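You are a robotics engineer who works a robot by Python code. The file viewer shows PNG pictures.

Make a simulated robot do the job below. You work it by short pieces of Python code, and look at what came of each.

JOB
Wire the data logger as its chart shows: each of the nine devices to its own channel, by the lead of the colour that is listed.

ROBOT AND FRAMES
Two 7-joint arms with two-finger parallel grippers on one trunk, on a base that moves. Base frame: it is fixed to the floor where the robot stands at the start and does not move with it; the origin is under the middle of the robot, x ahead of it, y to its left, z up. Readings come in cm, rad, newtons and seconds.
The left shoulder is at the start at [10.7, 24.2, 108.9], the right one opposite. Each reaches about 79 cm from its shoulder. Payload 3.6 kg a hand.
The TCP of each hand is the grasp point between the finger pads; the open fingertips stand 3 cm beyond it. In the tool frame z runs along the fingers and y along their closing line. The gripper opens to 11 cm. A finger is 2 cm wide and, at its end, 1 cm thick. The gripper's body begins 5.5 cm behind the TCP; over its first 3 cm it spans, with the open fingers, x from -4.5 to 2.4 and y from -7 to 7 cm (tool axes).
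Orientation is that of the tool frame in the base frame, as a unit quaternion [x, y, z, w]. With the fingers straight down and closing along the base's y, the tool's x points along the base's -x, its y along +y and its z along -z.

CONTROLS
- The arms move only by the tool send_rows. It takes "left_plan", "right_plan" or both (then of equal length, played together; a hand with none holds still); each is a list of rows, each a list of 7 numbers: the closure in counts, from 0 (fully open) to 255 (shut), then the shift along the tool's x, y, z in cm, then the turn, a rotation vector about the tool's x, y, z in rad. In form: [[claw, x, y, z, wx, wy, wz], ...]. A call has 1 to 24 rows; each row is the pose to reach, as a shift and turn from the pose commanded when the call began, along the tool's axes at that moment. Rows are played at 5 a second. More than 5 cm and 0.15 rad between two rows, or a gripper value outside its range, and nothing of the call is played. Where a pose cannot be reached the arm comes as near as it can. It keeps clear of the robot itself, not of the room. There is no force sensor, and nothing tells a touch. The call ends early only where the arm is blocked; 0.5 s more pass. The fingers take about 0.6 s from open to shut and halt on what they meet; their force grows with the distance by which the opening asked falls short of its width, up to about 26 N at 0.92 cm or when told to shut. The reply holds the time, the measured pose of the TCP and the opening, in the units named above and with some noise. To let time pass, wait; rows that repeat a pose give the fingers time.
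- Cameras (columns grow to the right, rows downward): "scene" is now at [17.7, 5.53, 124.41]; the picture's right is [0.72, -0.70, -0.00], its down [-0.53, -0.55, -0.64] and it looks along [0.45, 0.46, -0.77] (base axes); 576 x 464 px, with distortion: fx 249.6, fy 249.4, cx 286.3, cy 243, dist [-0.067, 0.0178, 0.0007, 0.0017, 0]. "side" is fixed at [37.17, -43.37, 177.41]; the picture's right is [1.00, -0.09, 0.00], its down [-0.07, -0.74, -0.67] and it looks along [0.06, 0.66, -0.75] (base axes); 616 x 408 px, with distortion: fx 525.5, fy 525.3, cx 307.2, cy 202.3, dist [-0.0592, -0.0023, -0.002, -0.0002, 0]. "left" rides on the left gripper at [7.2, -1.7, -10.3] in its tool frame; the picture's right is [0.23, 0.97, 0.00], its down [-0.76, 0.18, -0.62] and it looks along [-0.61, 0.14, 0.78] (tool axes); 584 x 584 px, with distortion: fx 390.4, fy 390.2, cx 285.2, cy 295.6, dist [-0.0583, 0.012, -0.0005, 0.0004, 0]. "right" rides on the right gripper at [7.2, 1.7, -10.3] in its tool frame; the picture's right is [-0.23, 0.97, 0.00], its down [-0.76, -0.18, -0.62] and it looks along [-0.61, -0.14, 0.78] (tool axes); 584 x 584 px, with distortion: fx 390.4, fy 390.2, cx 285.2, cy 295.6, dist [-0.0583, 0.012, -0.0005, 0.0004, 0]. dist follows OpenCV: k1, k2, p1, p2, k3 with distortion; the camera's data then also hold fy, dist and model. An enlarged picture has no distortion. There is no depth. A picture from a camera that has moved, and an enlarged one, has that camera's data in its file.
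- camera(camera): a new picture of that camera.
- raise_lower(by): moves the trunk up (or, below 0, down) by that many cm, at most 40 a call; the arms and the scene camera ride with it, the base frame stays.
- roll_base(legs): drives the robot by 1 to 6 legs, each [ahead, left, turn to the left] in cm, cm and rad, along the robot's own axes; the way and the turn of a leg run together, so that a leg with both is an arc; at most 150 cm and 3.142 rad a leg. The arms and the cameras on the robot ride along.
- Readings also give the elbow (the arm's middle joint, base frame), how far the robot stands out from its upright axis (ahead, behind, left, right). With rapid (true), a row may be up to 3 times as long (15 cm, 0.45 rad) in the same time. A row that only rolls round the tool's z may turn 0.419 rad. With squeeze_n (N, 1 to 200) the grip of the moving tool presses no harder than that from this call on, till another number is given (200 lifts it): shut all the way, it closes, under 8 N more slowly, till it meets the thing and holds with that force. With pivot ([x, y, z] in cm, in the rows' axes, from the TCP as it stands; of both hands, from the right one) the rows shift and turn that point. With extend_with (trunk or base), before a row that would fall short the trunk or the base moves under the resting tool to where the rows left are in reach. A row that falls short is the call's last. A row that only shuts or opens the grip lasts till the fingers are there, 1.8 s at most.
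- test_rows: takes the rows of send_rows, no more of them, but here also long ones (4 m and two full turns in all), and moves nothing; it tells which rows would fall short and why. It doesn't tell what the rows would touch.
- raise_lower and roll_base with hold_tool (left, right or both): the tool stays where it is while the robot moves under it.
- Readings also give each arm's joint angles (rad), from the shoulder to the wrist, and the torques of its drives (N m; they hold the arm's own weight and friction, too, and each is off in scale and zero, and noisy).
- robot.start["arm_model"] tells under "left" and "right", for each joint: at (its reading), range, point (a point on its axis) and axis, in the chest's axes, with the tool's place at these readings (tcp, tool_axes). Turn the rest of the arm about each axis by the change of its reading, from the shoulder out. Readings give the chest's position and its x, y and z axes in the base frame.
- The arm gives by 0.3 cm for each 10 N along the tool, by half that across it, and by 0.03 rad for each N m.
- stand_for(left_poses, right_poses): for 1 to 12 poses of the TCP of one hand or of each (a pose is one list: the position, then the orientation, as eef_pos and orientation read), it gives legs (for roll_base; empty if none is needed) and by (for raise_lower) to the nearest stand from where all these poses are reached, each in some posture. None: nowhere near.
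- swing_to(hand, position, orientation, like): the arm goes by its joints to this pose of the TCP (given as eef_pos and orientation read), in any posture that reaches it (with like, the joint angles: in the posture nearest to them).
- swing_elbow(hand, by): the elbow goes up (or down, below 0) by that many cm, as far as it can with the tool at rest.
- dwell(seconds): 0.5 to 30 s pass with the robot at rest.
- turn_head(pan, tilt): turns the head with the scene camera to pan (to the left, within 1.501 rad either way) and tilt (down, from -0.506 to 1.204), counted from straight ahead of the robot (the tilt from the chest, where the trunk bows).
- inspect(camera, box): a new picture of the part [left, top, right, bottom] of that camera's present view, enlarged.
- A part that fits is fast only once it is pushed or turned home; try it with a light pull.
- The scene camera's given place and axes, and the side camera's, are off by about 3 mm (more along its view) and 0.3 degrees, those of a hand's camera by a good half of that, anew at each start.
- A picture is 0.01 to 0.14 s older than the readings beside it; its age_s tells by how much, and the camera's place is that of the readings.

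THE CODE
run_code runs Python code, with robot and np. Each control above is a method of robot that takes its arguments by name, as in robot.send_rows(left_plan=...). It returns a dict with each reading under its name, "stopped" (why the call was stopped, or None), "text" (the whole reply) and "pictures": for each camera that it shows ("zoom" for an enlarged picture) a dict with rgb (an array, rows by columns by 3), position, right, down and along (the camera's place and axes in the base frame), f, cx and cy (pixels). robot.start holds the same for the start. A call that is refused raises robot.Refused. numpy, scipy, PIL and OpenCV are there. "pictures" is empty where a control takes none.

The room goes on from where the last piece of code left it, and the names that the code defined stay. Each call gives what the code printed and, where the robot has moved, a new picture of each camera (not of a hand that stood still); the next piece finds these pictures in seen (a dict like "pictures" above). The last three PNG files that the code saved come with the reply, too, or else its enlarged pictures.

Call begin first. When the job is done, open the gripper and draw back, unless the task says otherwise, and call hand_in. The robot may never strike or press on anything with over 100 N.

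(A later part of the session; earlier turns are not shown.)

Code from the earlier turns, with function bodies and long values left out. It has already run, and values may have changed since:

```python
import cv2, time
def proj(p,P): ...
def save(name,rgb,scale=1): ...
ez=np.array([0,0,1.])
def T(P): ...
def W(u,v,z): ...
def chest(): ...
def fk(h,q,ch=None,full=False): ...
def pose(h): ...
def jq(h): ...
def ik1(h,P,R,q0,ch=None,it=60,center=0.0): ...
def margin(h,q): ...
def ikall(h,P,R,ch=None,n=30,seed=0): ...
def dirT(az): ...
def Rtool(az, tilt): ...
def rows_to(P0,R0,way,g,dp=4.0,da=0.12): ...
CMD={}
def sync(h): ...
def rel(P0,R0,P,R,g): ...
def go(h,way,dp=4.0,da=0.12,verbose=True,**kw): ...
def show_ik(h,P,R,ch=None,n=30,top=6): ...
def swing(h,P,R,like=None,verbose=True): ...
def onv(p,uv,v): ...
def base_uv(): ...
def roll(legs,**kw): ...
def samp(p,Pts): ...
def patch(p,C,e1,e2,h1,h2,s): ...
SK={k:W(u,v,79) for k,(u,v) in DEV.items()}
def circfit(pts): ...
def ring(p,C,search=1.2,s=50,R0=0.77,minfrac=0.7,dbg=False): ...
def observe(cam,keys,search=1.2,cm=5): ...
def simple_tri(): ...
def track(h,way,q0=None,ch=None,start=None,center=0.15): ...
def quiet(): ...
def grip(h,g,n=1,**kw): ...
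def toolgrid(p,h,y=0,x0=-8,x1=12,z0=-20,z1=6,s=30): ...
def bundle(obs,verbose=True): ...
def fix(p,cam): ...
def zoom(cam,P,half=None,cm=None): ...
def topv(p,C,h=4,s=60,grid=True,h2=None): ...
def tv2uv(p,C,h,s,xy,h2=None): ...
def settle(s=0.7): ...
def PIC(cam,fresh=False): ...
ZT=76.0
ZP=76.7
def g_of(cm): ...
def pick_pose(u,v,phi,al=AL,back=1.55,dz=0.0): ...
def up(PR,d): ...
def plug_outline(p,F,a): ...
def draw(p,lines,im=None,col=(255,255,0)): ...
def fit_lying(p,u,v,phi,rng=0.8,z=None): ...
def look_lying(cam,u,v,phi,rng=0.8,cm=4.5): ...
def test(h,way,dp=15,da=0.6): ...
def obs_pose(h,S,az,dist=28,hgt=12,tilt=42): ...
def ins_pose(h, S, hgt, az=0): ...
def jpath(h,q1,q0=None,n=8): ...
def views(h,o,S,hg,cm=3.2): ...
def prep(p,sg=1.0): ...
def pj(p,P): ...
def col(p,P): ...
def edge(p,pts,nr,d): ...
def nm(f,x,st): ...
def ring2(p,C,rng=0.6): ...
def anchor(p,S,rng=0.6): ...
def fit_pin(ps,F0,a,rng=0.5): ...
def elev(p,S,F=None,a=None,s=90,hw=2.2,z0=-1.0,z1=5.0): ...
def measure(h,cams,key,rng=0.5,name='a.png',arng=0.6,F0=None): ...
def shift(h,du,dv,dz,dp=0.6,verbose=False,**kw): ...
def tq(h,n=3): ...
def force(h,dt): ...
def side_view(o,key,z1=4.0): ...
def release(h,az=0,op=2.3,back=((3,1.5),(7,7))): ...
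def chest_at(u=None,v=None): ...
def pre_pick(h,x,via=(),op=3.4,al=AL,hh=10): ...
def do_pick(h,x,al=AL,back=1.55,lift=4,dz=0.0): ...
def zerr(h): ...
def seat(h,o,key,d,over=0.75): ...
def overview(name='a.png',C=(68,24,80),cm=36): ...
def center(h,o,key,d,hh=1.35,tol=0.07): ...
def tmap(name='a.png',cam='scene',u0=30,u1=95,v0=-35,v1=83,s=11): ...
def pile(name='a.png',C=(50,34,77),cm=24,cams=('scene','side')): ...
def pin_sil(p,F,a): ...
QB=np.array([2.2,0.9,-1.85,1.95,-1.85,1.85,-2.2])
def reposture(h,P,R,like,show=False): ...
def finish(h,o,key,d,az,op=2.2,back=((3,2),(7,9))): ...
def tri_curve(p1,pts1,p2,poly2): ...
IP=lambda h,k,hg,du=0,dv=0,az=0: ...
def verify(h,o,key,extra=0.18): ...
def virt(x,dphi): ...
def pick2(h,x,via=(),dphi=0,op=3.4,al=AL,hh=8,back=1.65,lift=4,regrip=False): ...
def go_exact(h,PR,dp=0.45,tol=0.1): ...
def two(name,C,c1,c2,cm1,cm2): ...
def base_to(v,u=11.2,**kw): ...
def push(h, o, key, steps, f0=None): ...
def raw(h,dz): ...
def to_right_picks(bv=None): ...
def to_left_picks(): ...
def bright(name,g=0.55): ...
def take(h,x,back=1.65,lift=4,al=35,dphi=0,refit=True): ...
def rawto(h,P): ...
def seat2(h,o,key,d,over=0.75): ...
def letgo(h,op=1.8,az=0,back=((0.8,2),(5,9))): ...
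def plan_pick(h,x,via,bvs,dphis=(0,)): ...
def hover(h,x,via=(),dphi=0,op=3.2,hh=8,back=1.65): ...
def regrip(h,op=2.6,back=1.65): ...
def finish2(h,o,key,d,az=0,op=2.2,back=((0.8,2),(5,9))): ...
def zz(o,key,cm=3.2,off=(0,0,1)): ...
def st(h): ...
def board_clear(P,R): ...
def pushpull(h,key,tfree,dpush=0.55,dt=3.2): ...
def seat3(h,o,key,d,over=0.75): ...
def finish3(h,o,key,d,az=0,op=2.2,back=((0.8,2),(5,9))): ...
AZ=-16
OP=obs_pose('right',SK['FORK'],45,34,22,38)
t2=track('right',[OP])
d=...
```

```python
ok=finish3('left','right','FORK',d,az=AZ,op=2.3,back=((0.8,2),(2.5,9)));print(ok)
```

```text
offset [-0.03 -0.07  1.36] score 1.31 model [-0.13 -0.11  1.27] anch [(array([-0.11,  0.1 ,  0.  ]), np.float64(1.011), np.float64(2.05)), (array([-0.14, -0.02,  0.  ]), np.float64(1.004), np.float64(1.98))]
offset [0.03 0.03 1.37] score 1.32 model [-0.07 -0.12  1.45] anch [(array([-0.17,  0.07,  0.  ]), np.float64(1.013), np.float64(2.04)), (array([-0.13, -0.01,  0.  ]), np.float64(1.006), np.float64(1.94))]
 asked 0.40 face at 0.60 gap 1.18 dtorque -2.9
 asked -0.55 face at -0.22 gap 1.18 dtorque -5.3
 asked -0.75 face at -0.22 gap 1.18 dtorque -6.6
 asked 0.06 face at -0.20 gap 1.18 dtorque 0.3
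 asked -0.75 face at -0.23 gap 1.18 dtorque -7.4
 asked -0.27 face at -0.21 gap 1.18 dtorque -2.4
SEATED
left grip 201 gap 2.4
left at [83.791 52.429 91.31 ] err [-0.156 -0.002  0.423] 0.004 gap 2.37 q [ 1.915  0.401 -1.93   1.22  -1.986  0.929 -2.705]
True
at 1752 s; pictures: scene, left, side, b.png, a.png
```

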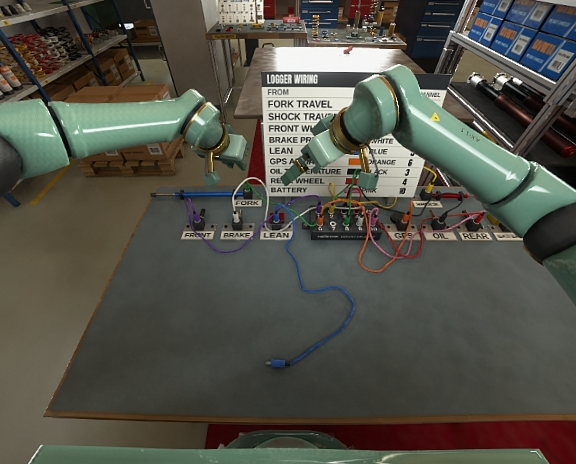

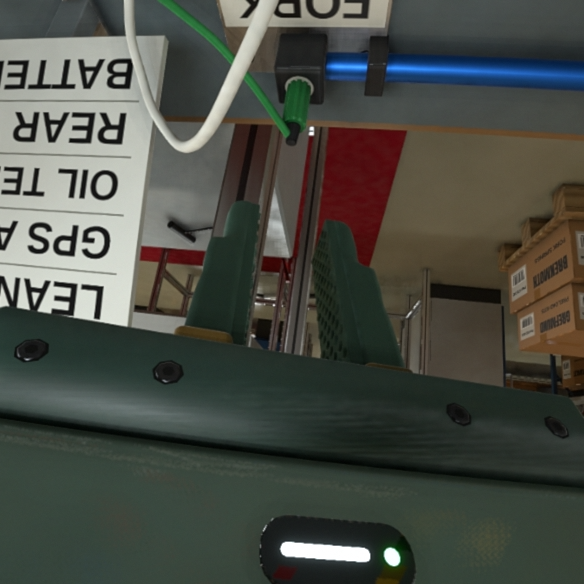

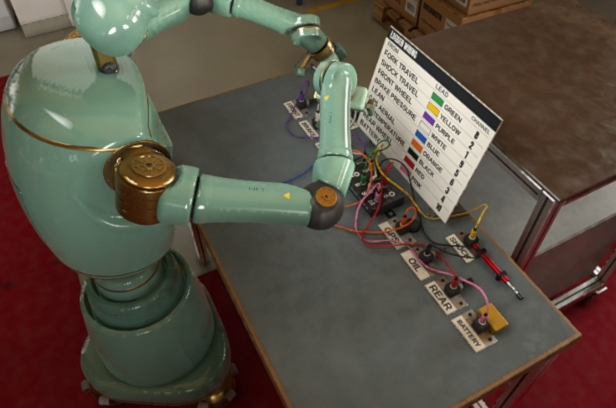

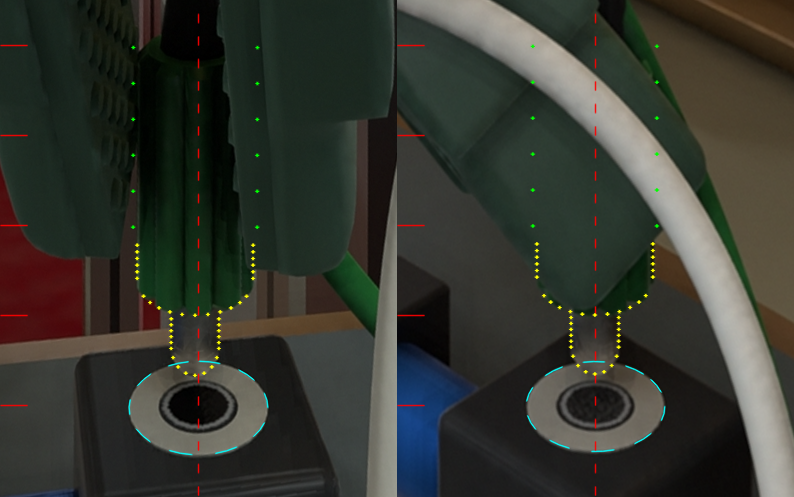

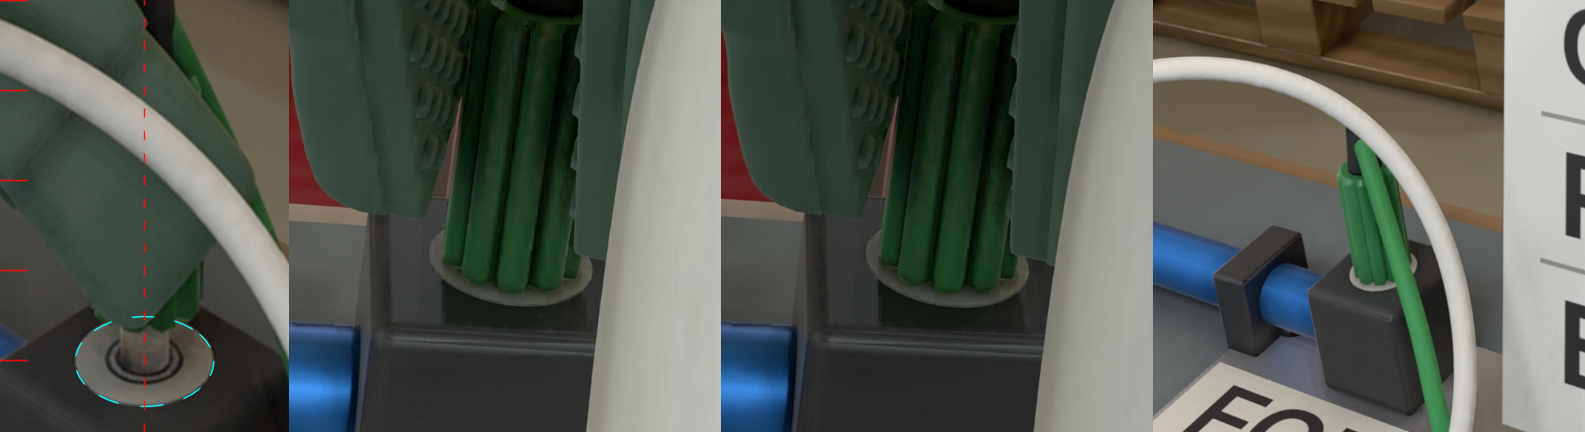

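```python
print(st('left')); print(st('right'))
```

```text
z 91.28 err 0.39 torque 17.7
None
z 97.56 err 0.41 torque 15.7
None
at 1752 s; pictures: none, as the robot has not moved
```

```python
print(T(CMD['left'][0]),T(CMD['right'][0]))
wl=[(W(80,54,97),Rtool(-16,35)),(W(72,58,102),Rtool(-10,30)),(W(58,66,104),Rtool(0,15))]
wr=[(W(68,24,105),Rtool(62,30)),(W(64,16,108),Rtool(70,25)),(W(58,0,106),Rtool(80,12))]
print(track('left',wl),track('right',wr))
go('right',wr);go('left',wl);settle()
tmap()
```

```text
[83.947 52.431 90.887] [73.732 34.308 97.146]
(array([ 2.358,  1.08 , -1.811,  2.147, -2.018,  1.833, -2.678]), 0.32, np.float64(115.7), np.float64(0.0)) (array([ 2.18 ,  1.3  , -1.579,  1.769, -2.008,  2.207,  1.512]), 0.15, np.float64(104.0), np.float64(0.0))
right at [ 58.228  -0.108 106.22 ] err [ 0.228 -0.108  0.22 ] 0.011 gap 10.99 q [ 1.948  1.29  -1.306  1.758 -2.115  2.307  1.456]
left at [ 58.081  65.797 104.38 ] err [ 0.081 -0.203  0.38 ] 0.004 gap 2.37 q [ 2.595  1.033 -2.086  2.149 -1.876  1.662 -2.62 ]
at 1758 s; pictures: scene, right, left, side, a.png
```

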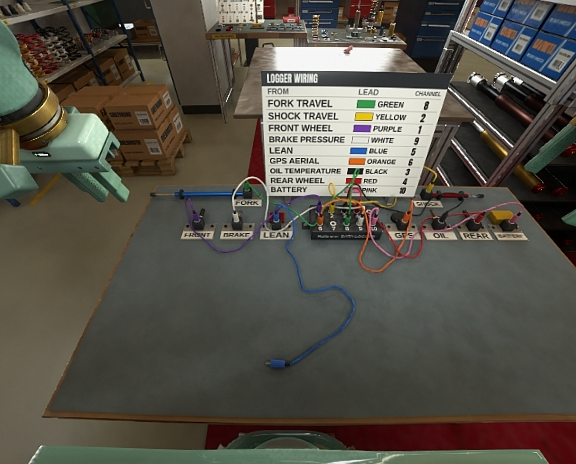

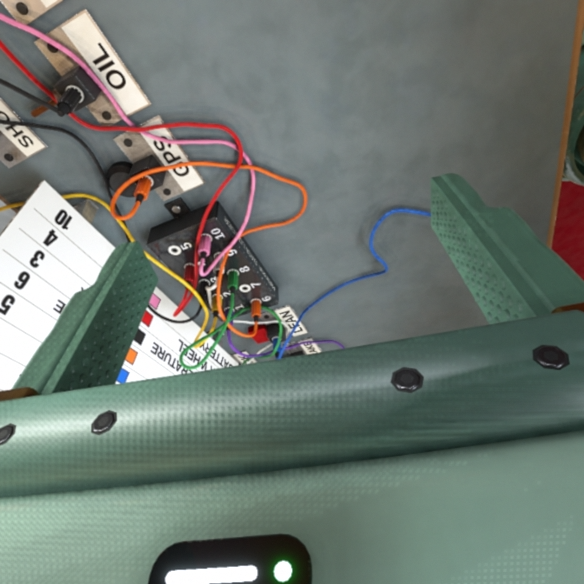

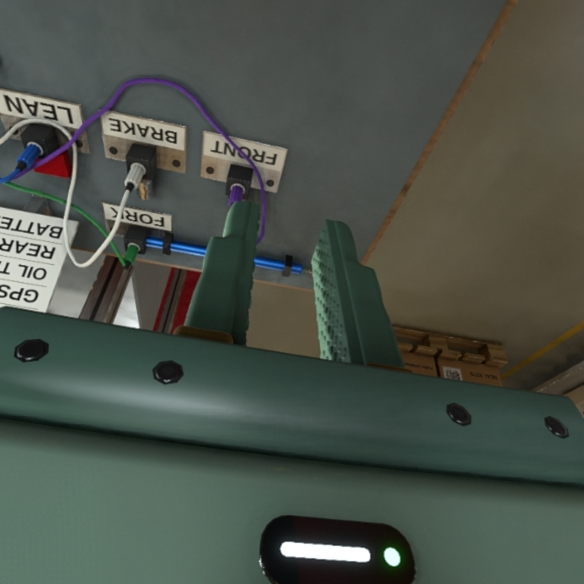

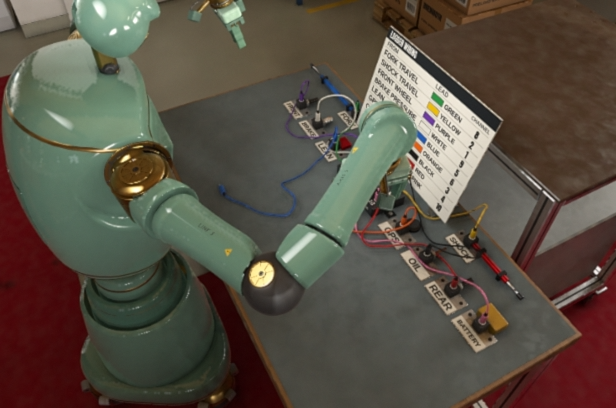

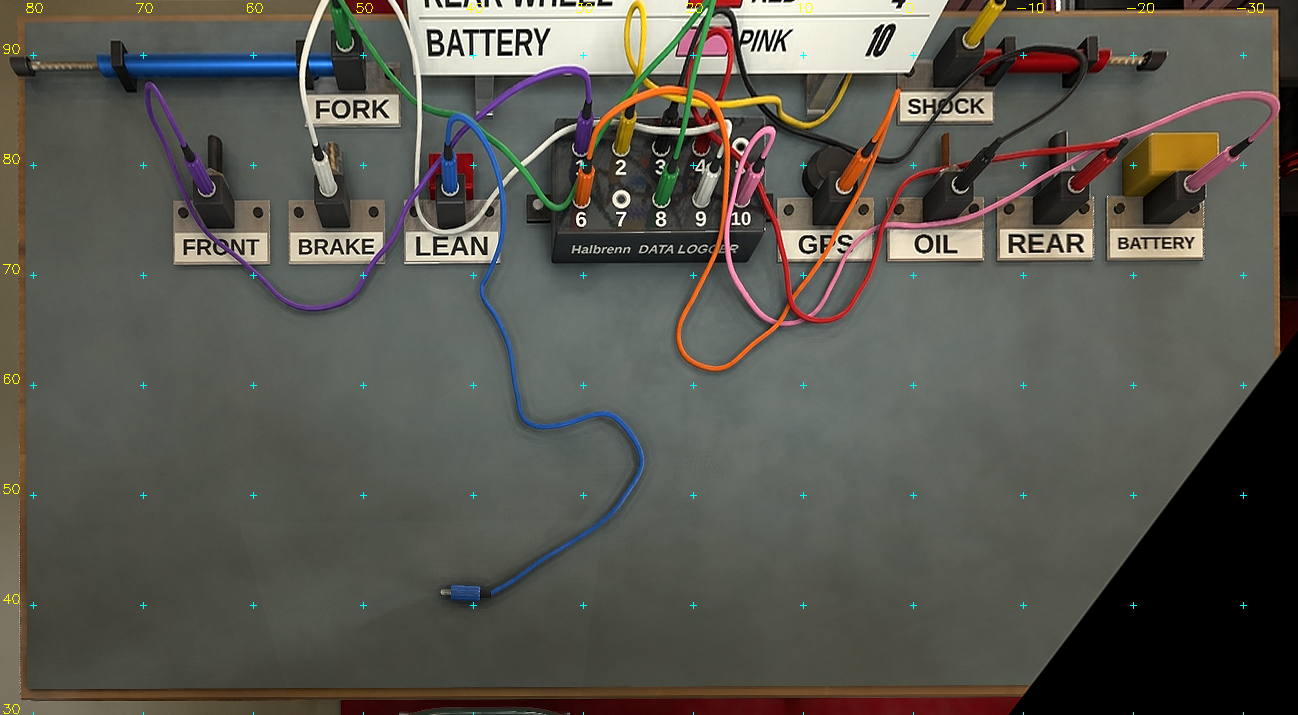

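```python
x,im=look_lying('scene',41.2,42.2,90,1.0);save('a.png',im)
def td(u,v,az,z): return (W(u,v,z+3.0),Rtool(az,0))
c=np.array(x[:2])-1.3*np.array([np.cos(np.radians(x[2])),np.sin(np.radians(x[2]))]);print(c)
way=[td(52,56,45,96),td(c[0],c[1],x[2],86),td(c[0],c[1],x[2],79),td(c[0],c[1],x[2],76.2),td(c[0],c[1],x[2],78),td(42,40,150,78),td(42,38,215,78),td(42,38,215,76.3),td(42,38,215,86)]
for i in range(1,len(way)+1): print(i,track('left',way[:i]))
print(ZT,ZP)
```

```text
scene plug [41.1  41.98 86.92]
[41.032 40.684]
1 (array([ 2.143,  0.807, -1.682,  2.213, -1.893,  1.87 , -1.568]), 0.3, np.float64(118.1), np.float64(0.0))
2 (array([ 1.949,  0.193, -1.771,  2.305, -2.053,  1.606, -0.01 ]), 0.17, np.float64(114.4), np.float64(0.0))
3 (array([ 1.856,  0.144, -1.967,  2.253, -2.201,  1.466,  0.08 ]), 0.17, np.float64(111.0), np.float64(0.0))
4 (array([ 1.805,  0.127, -2.031,  2.215, -2.263,  1.427,  0.102]), 0.17, np.float64(109.3), np.float64(0.0))
5 (array([ 1.846,  0.135, -1.996,  2.24 , -2.217,  1.441,  0.094]), 0.17, np.float64(109.3), np.float64(0.0))
6 (array([ 1.812,  0.141, -1.961,  2.198, -2.226,  1.485,  1.131]), 0.17, np.float64(109.3), np.float64(0.0))
7 (array([ 1.735,  0.104, -1.891,  2.14 , -2.277,  1.589,  2.208]), 0.17, np.float64(107.5), np.float64(0.0))
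8 (array([ 1.701,  0.1  , -1.924,  2.117, -2.313,  1.569,  2.213]), 0.17, np.float64(106.3), np.float64(0.0))
9 (array([ 1.907,  0.125, -1.734,  2.201, -2.072,  1.66 ,  2.172]), 0.17, np.float64(106.3), np.float64(0.0))
76.0 76.7
at 1758 s; pictures: a.png
```

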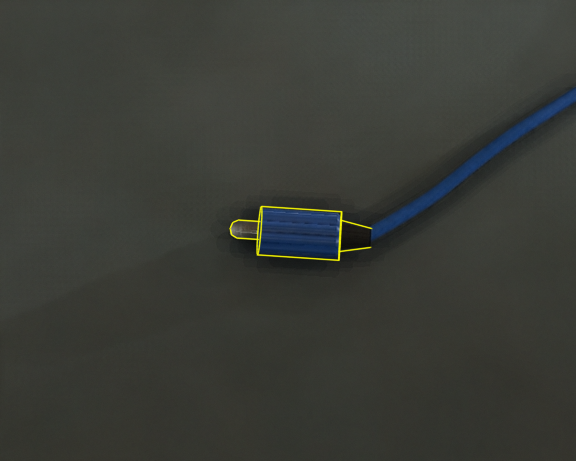

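```python
grip('left',g_of(3.0))
go('left',way[:3]);settle()
x,im=look_lying('left',*x);save('a.png',im)
```

```text
left grip 185 gap 3.09
left at [41.016 40.769 82.44 ] err [-0.016  0.085  0.44 ] 0.005 gap 3.09 q [ 1.881  0.138 -1.988  2.255 -2.176  1.426  0.093]
left plug [41.05 41.92 87.19]
at 1763 s; pictures: scene, left, side, a.png
```

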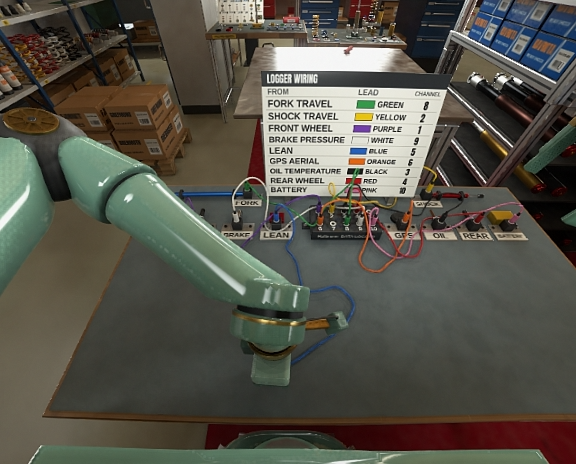

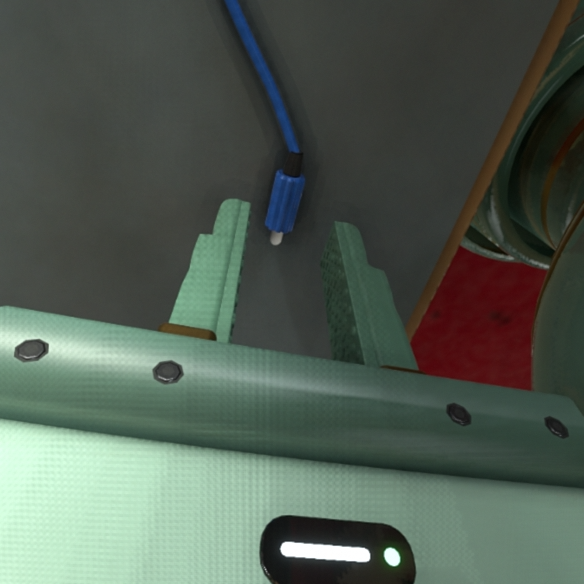

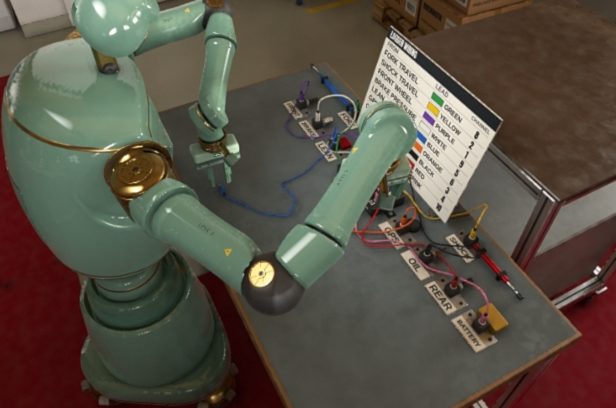

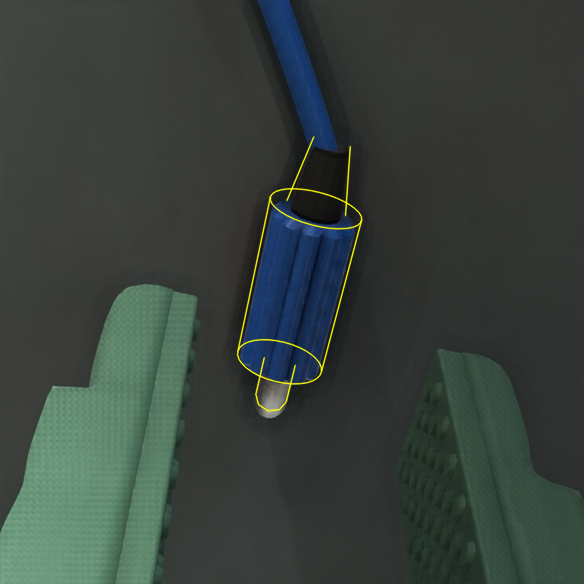

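```python
for cand in [(43,38,205),(43,40,225),(45,44,215),(45,44,240),(43,44,190)]:
    PR=pick_pose(*cand,back=1.65)
    w=[td(cand[0],cand[1],cand[2],86),td(50,cand[1]+4,cand[2]-180,92),up(PR,8),PR]
    q,e=ik1('left',*PR,QB,center=0.2)
    print(cand,track('left',[td(50,cand[1]+4,cand[2]-180,92),up(PR,8),PR]))
```

```text
(43, 38, 205) (array([ 1.351,  0.354, -1.64 ,  1.531, -1.49 ,  1.622, -2.19 ]), 0.27, np.float64(97.2), np.float64(0.0))
(43, 40, 225) (array([ 1.232,  0.617, -1.538,  1.797, -1.486,  1.317, -1.84 ]), 0.26, np.float64(96.0), np.float64(0.0))
(45, 44, 215) (array([ 1.31 ,  0.595, -1.577,  1.642, -1.476,  1.575, -2.161]), 0.24, np.float64(97.6), np.float64(0.0))
(45, 44, 240) (array([ 1.149,  0.835, -1.466,  1.919, -1.457,  1.142, -1.704]), 0.24, np.float64(96.8), np.float64(0.0))
(43, 44, 190) (array([ 1.446,  0.358, -1.759,  1.486, -1.542,  1.856, -2.533]), 0.24, np.float64(99.5), np.float64(0.0))
at 1763 s; pictures: none, as the robot has not moved
```

```python
c=np.array(x[:2])-1.3*np.array([np.cos(np.radians(x[2])),np.sin(np.radians(x[2]))])
go('left',td(c[0],c[1],x[2],77.2),dp=1,verbose=False)
go_exact('left',td(c[0],c[1],x[2],76.25))
grip('left',255,n=2)
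go('left',[td(c[0],c[1],x[2],78),td(42,38,150,78),td(42,36,205,78),td(42,36,205,77)],dp=2)
settle()
```

```text
left exact err [-0.07 -0.08  0.09]
left grip 255 gap 1.18
left at [41.903 36.088 80.3  ] err [-0.097  0.088  0.3  ] 0.005 gap 1.18 q [ 1.499  0.096 -1.742  2.065 -2.522  1.874  1.831]
at 1772 s; pictures: scene, left, side
```

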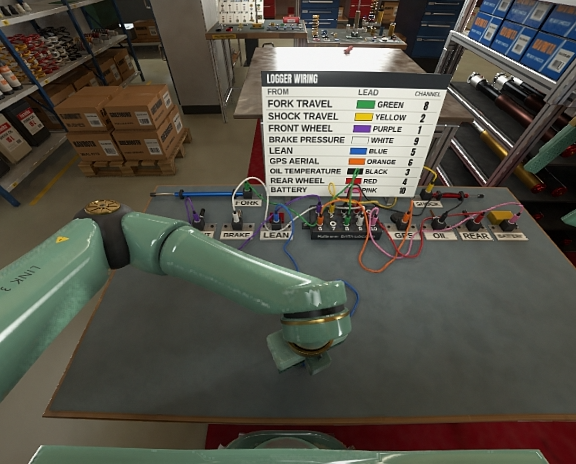

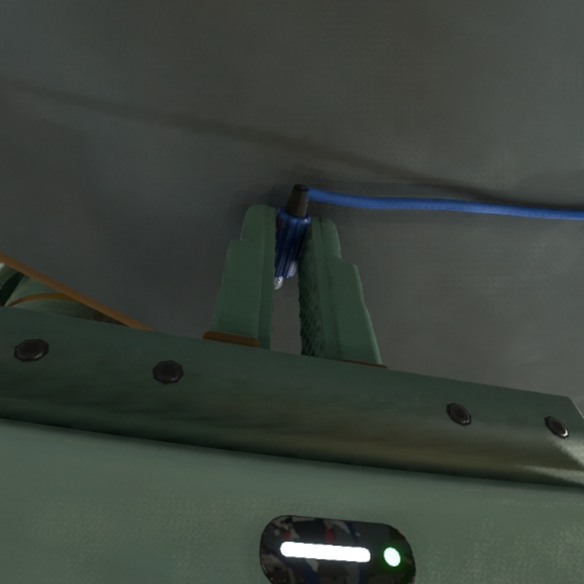

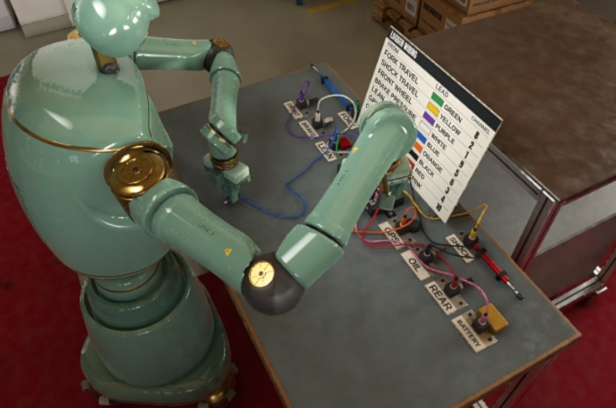

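```python
go('left',td(42,36,215,79),dp=2)
base_to(18)
settle();print(T(pose('left')[0]),base_uv())
```

```text
left at [41.92  35.995 82.4  ] err [-0.08  -0.005  0.4  ] 0.006 gap 1.18 q [ 1.508  0.096 -1.681  2.091 -2.525  1.95   1.972]
base (array([11.241, 17.961]), np.float64(0.002935746031829556)) t 1775.0
[41.687 15.367 82.66 ] (array([11.243, 17.992]), np.float64(0.002935746031829556))
at 1776 s; pictures: scene, right, left, side
```

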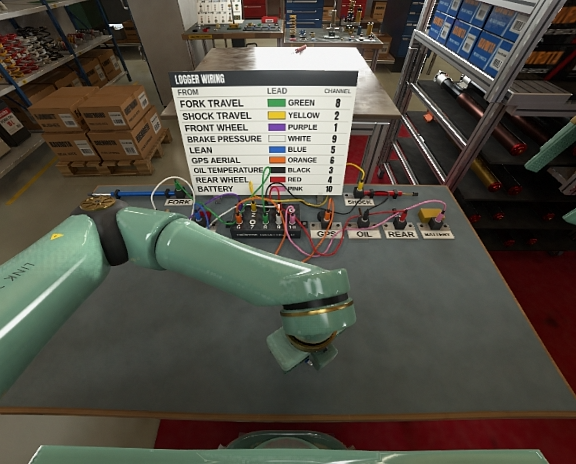

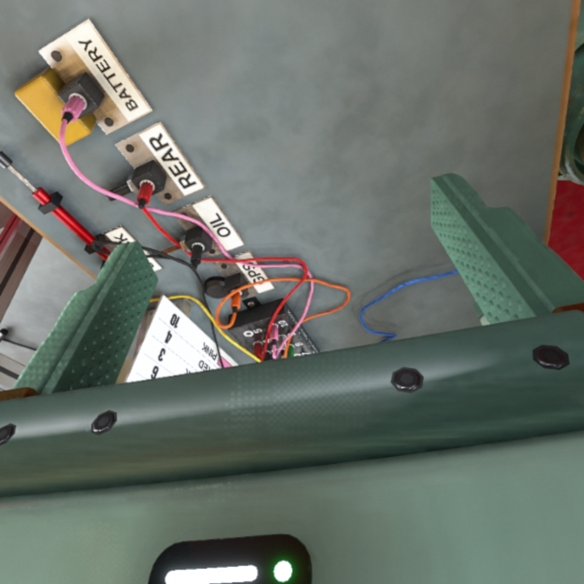

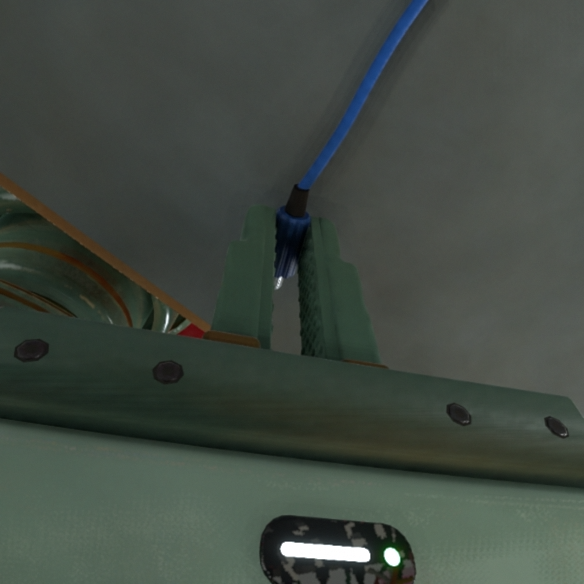

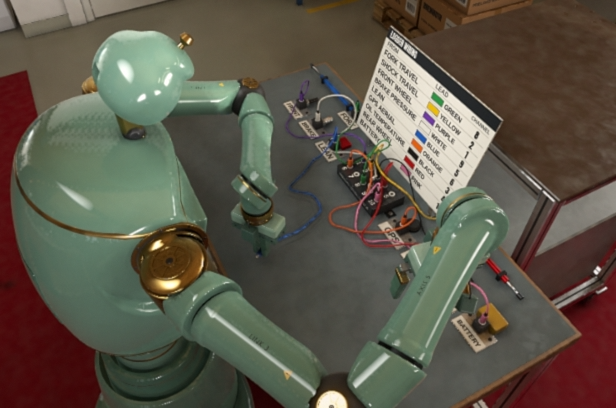

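```python
go('left',td(42,15.3,208,77.2),dp=1,verbose=False)
go_exact('left',td(42,15.3,208,76.3))
grip('left',g_of(2.0),n=2);grip('left',g_of(3.0))
go('left',[td(42,15.3,208,79),td(43,17,200,88),td(50,24,110,92),td(52,26,30,92)],dp=3)
settle()
x,im=look_lying('scene',42-1.3*0.88,15.3-0.6,208,1.5);save('a.png',im)
```

```text
left exact err [-0.06 -0.06 -0.07]
left grip 208 gap 2.07
left grip 185 gap 3.06
left at [51.998 25.859 95.25 ] err [-0.002 -0.141  0.25 ] 0.009 gap 3.06 q [ 2.122  0.475 -1.799  2.094 -1.84   1.627 -1.539]
scene plug [ 40.68  14.2  208.92]
at 1789 s; pictures: scene, left, side, a.png
```

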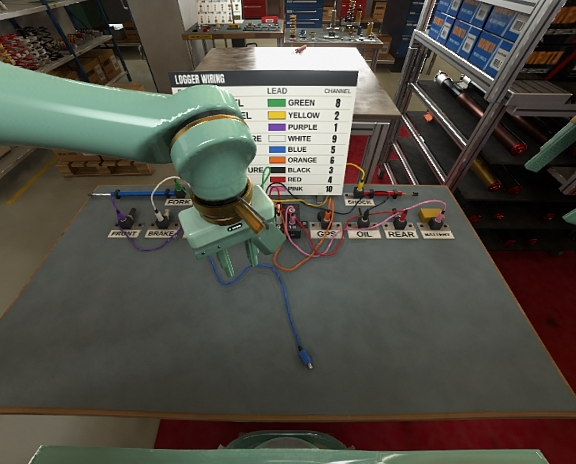

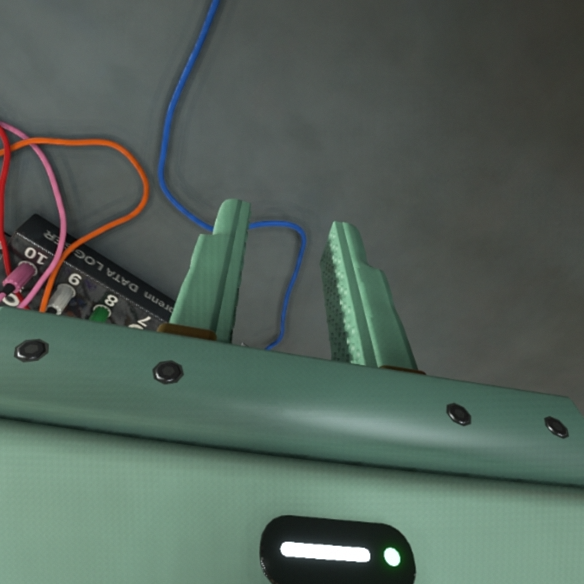

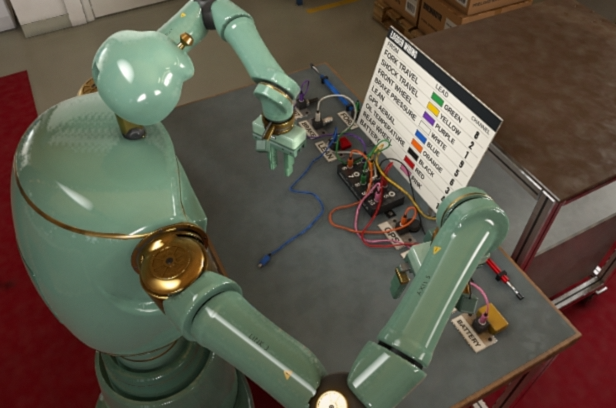

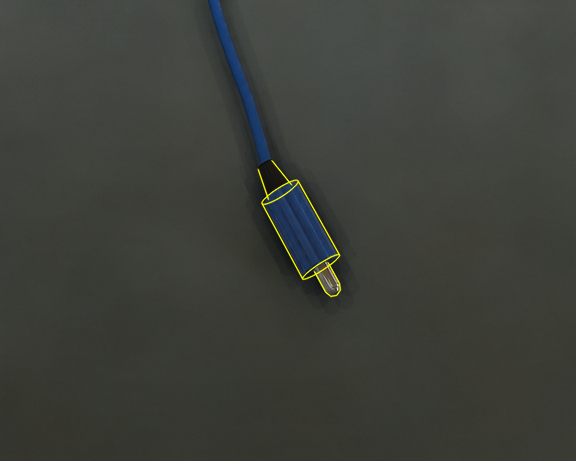

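```python
plan_pick('left',x,[],[18])
x=hover('left',x,op=3.0)
```

```text
18 0 [ 1.31  0.33 -1.62  1.6  -1.5   1.5  -2.01] (0.46, np.float64(96.0), np.float64(0.0))
track (array([ 1.301,  0.331, -1.611,  1.599, -1.507,  1.503, -2.014]), 0.46, np.float64(95.9), np.float64(0.0))
left at [43.672 15.875 81.01 ] err [-0.106 -0.034 -0.03 ] 0.005 gap 3.06 q [ 1.408  0.342 -1.689  1.655 -1.382  1.428 -1.977]
left plug [ 40.83  14.34 208.53]
at 1793 s; pictures: scene, left, side, a.png
```

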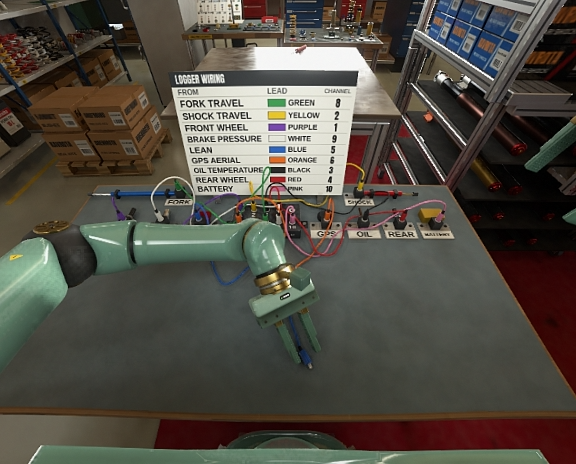

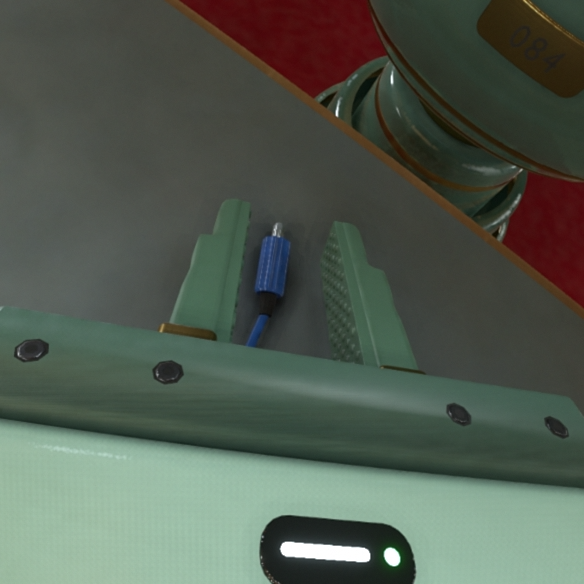

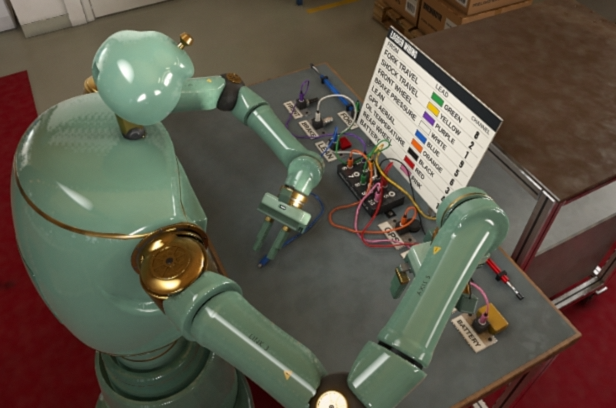

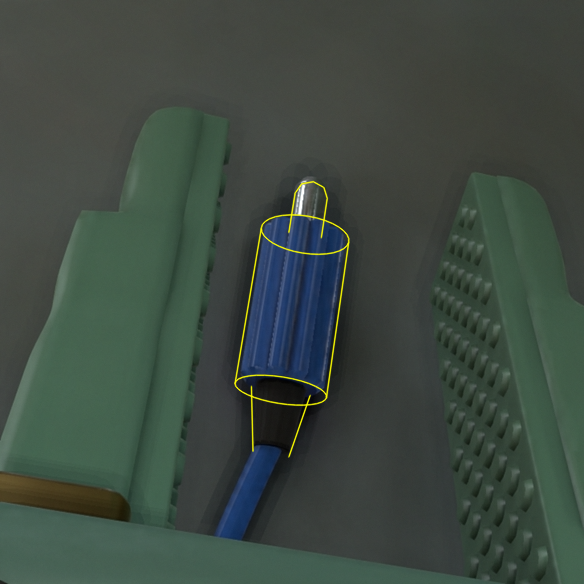

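```python
take('left',x)
```

```text
left plug [ 40.92  14.21 208.82]
left exact err [ 0.15 -0.13 -0.09]
left grip 255 gap 1.17
left at [43.932 15.827 82.52 ] err [-0.077 -0.173  0.23 ] 0.003 gap 1.17 q [ 1.428  0.349 -1.67   1.669 -1.374  1.445 -1.965]
at 1800 s; pictures: scene, left, side, a.png
```

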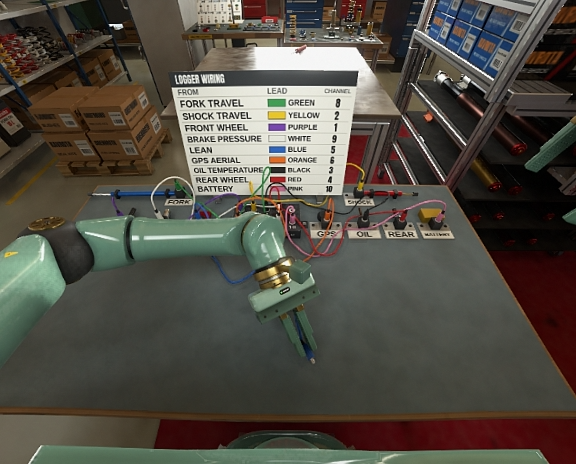

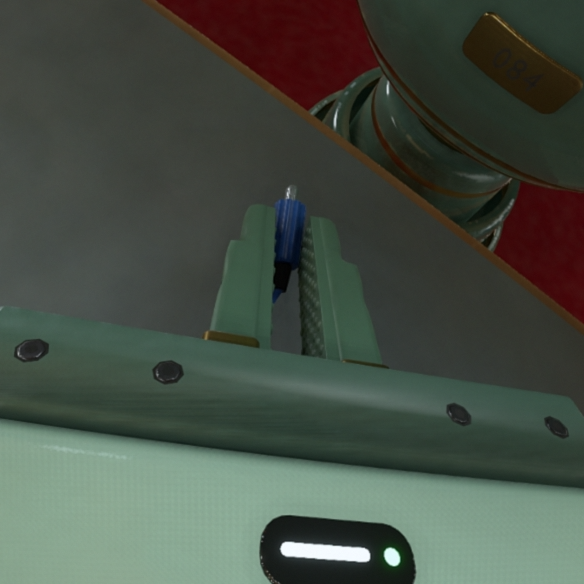

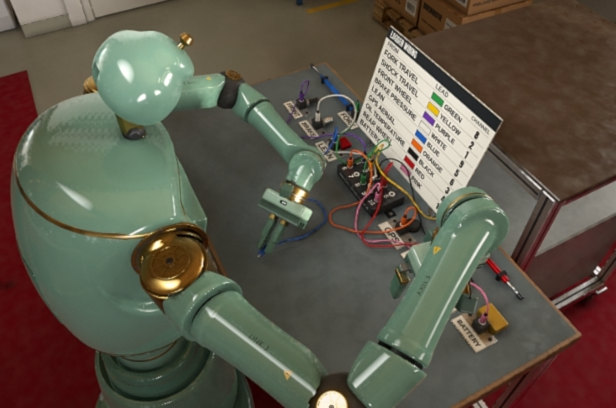

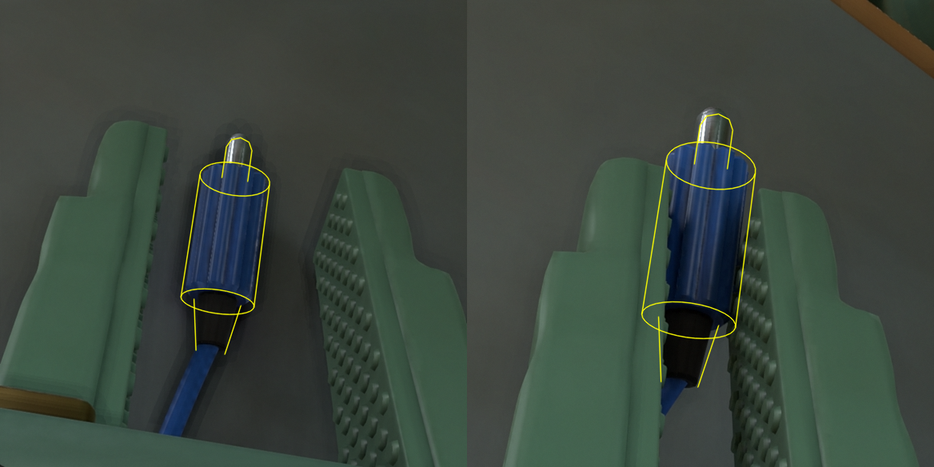

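```python
print(SK[5])
wl=[(W(48,20,89),Rtool(28,-30)),(W(52,20,93),Rtool(15,5)),IP('left',5,12,-20,0,0)]
print(track('left',wl+[IP('left',5,10,-4,0,0),IP('left',5,0,0,0,0)]))
O=obs_pose('right',SK[5],72,30,19,40);print(T(O[0]),T(pose('right')[0]))
wr=[(W(66,-12,101),Rtool(75,28)),O];print(track('right',wr))
go('left',wl,dp=2.5);go('right',wr);settle()
save('a.png',np.hstack([zz('right',5,cm=6,off=(0,0,2)),cv2.resize(zz('left',5,cm=6,off=(0,0,2)),(584,584))]));bright('a.png',0.75)
```

```text
[66.704 44.715 79.47 ]
(array([ 1.853, -0.007, -2.086,  1.221, -2.321,  1.125, -1.932]), 0.39, np.float64(102.1), np.float64(0.0))
[74.544 -0.344 95.208] [ 57.895 -20.827 106.47 ]
(array([ 1.632,  0.782, -1.327,  1.398, -1.635,  1.332,  2.03 ]), 0.72, np.float64(107.2), np.float64(0.0))
left at [56.441 17.081 95.35 ] err [-0.116 -0.089  0.226] 0.003 gap 1.17 q [ 2.281  0.077 -1.96   2.089 -2.339  1.539 -1.52 ]
right at [74.543 -0.352 95.36 ] err [-0.001 -0.008  0.152] 0.004 gap 10.99 q [ 1.473  0.735 -1.061  1.398 -1.859  1.494  2.009]
at 1806 s; pictures: scene, right, left, side, a.png
```

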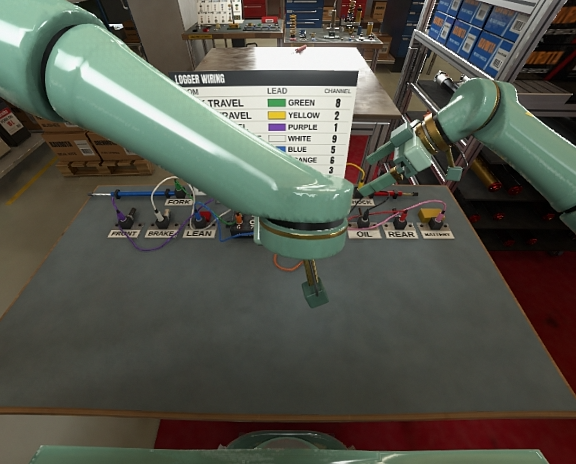

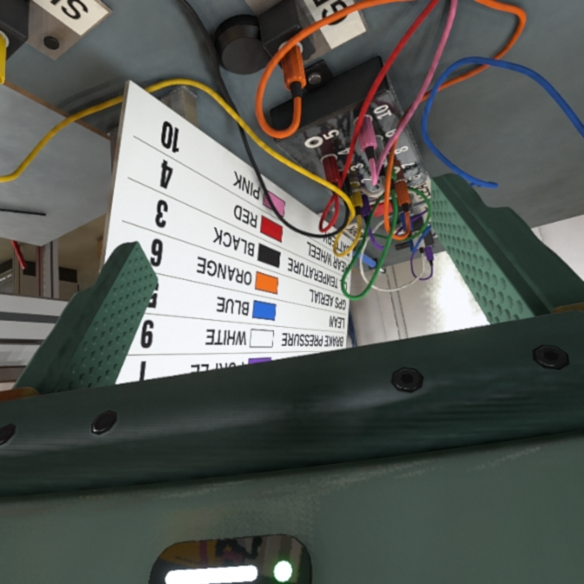

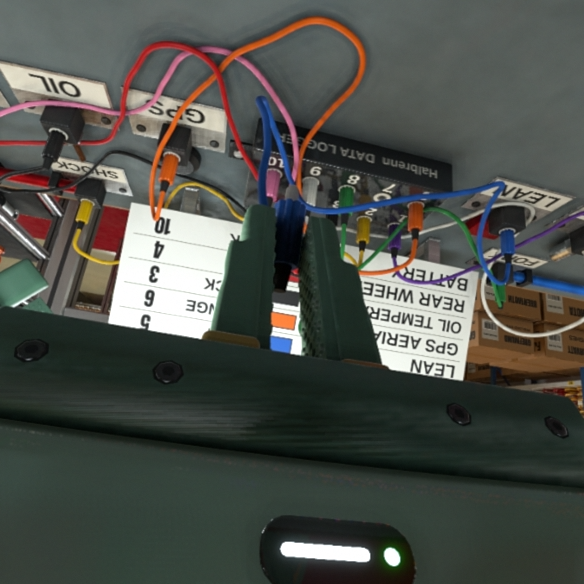

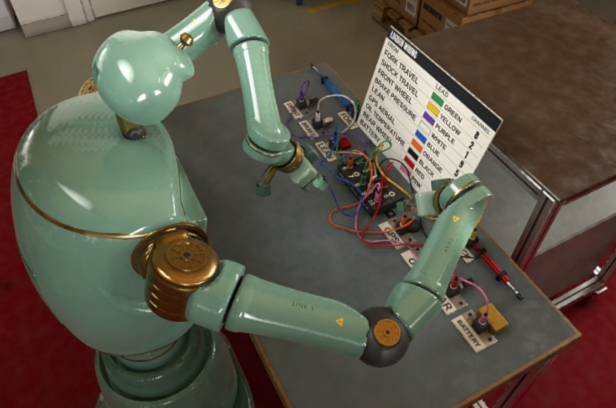

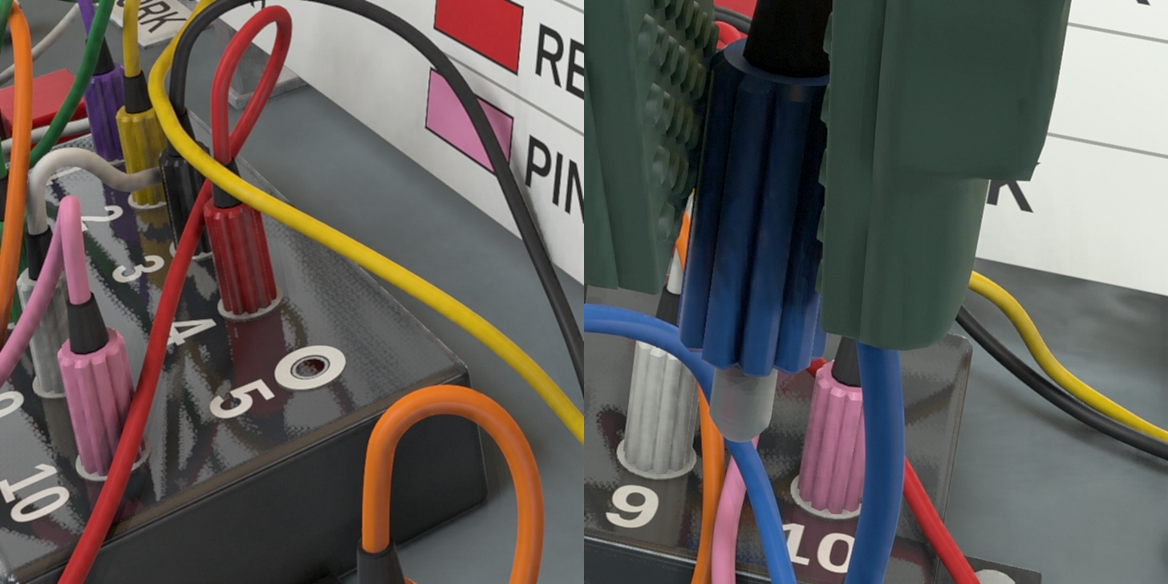

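```python
wl=[IP('left',5,15,-14,0,0),IP('left',5,15,-5,-1,0),IP('left',5,11,-2,-1,0)]
for P,R in wl: print(board_clear(P,R))
go('left',wl,dp=2);settle()
save('a.png',np.hstack([zz('right',5,cm=11,off=(-3,0,5)),cv2.resize(zz('left',5,cm=7,off=(0,0,2)),(584,584))]));bright('a.png',0.75)
```

```text
(np.float64(27.8), np.float64(101.3))
(np.float64(19.2), np.float64(101.3))
(np.float64(15.2), np.float64(97.3))
left at [74.605 15.938 94.17 ] err [ 0.047 -0.233  0.046] 0.004 gap 1.17 q [ 2.093  0.026 -2.018  1.379 -2.183  1.265 -2.004]
at 1810 s; pictures: scene, left, side, a.png
```

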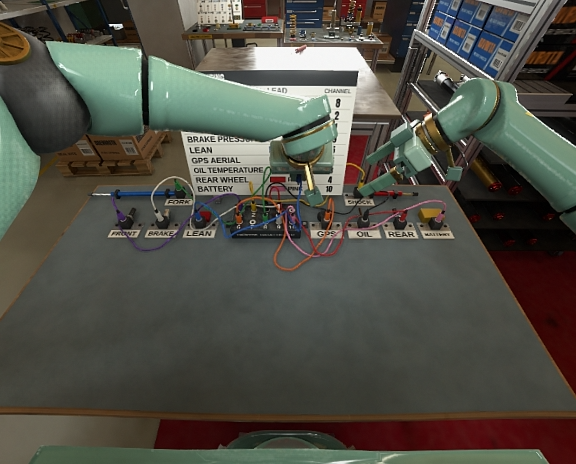

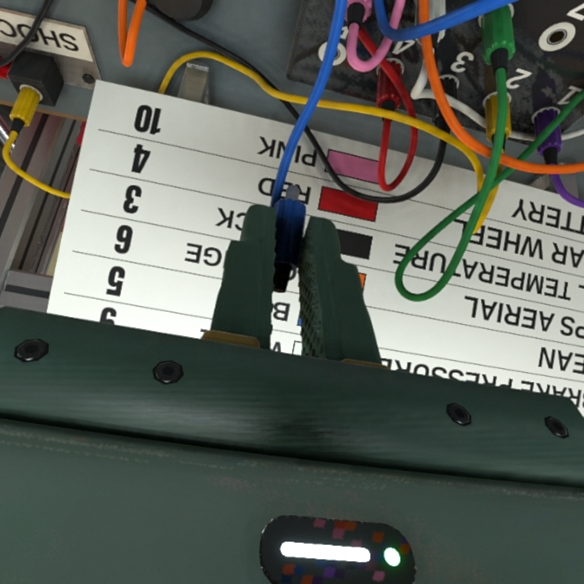

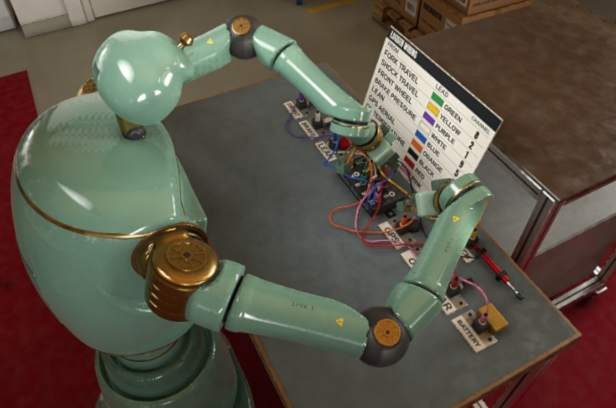

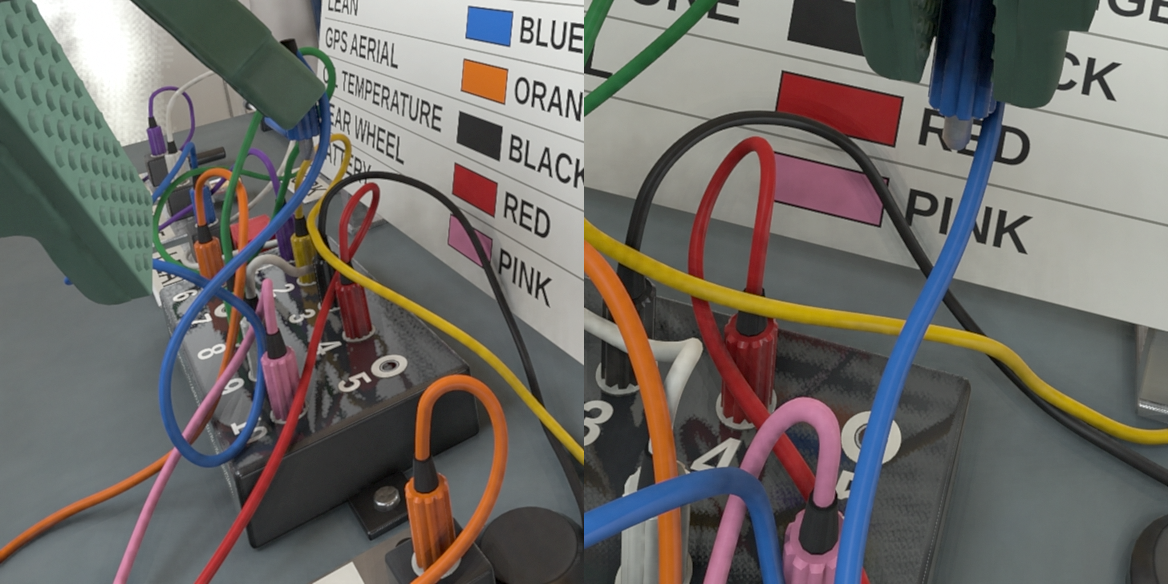

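```python
def strand(cams,C,cm,col,vs,ur,zr):
    ps=[zoom(c,C,cm=cm) for c in cams]
    ms=[]
    for p in ps:
        hsv=cv2.cvtColor(p['rgb'],cv2.COLOR_RGB2HSV);m=((hsv[...,0]>col[0])&(hsv[...,0]<col[1])&(hsv[...,1]>130)&(hsv[...,2]>50)).astype(np.uint8)
        ms.append(cv2.distanceTransform(m,cv2.DIST_L2,3))
    for v in vs:
        G=[(u,z) for u in np.arange(*ur,0.1) for z in np.arange(*zr,0.1)]
        PP=[W(u,v,z) for u,z in G];s=np.ones(len(G))
        for p,m in zip(ps,ms):
            uv=np.round(proj(p,PP)).astype(int);ok=(uv[:,0]>=0)&(uv[:,1]>=0)&(uv[:,0]<m.shape[1])&(uv[:,1]<m.shape[0])
            t=np.zeros(len(G));t[ok]=m[uv[ok,1],uv[ok,0]];s*=t
        i=s.argmax();print(v,np.round(G[i],1),round(s[i],1))
print(T(SK[5]))
strand(['left','right'],SK[5]+3*ez,7,(20,35),[13,15,16,17,18,19,20],(75,83),(80,87))
```

```text
[78.447 17.171 79.47 ]
13 [75. 80.] 0.0
15 [81.3 80.5] 68.9
16 [80.7 81.1] 77.2
17 [75.7 85.8] 68.8
18 [79.3 82.2] 78.8
19 [78.9 82.4] 82.5
20 [78.3 82.9] 75.3
at 1810 s; pictures: 3053_zoom.png, 3054_zoom.png
```

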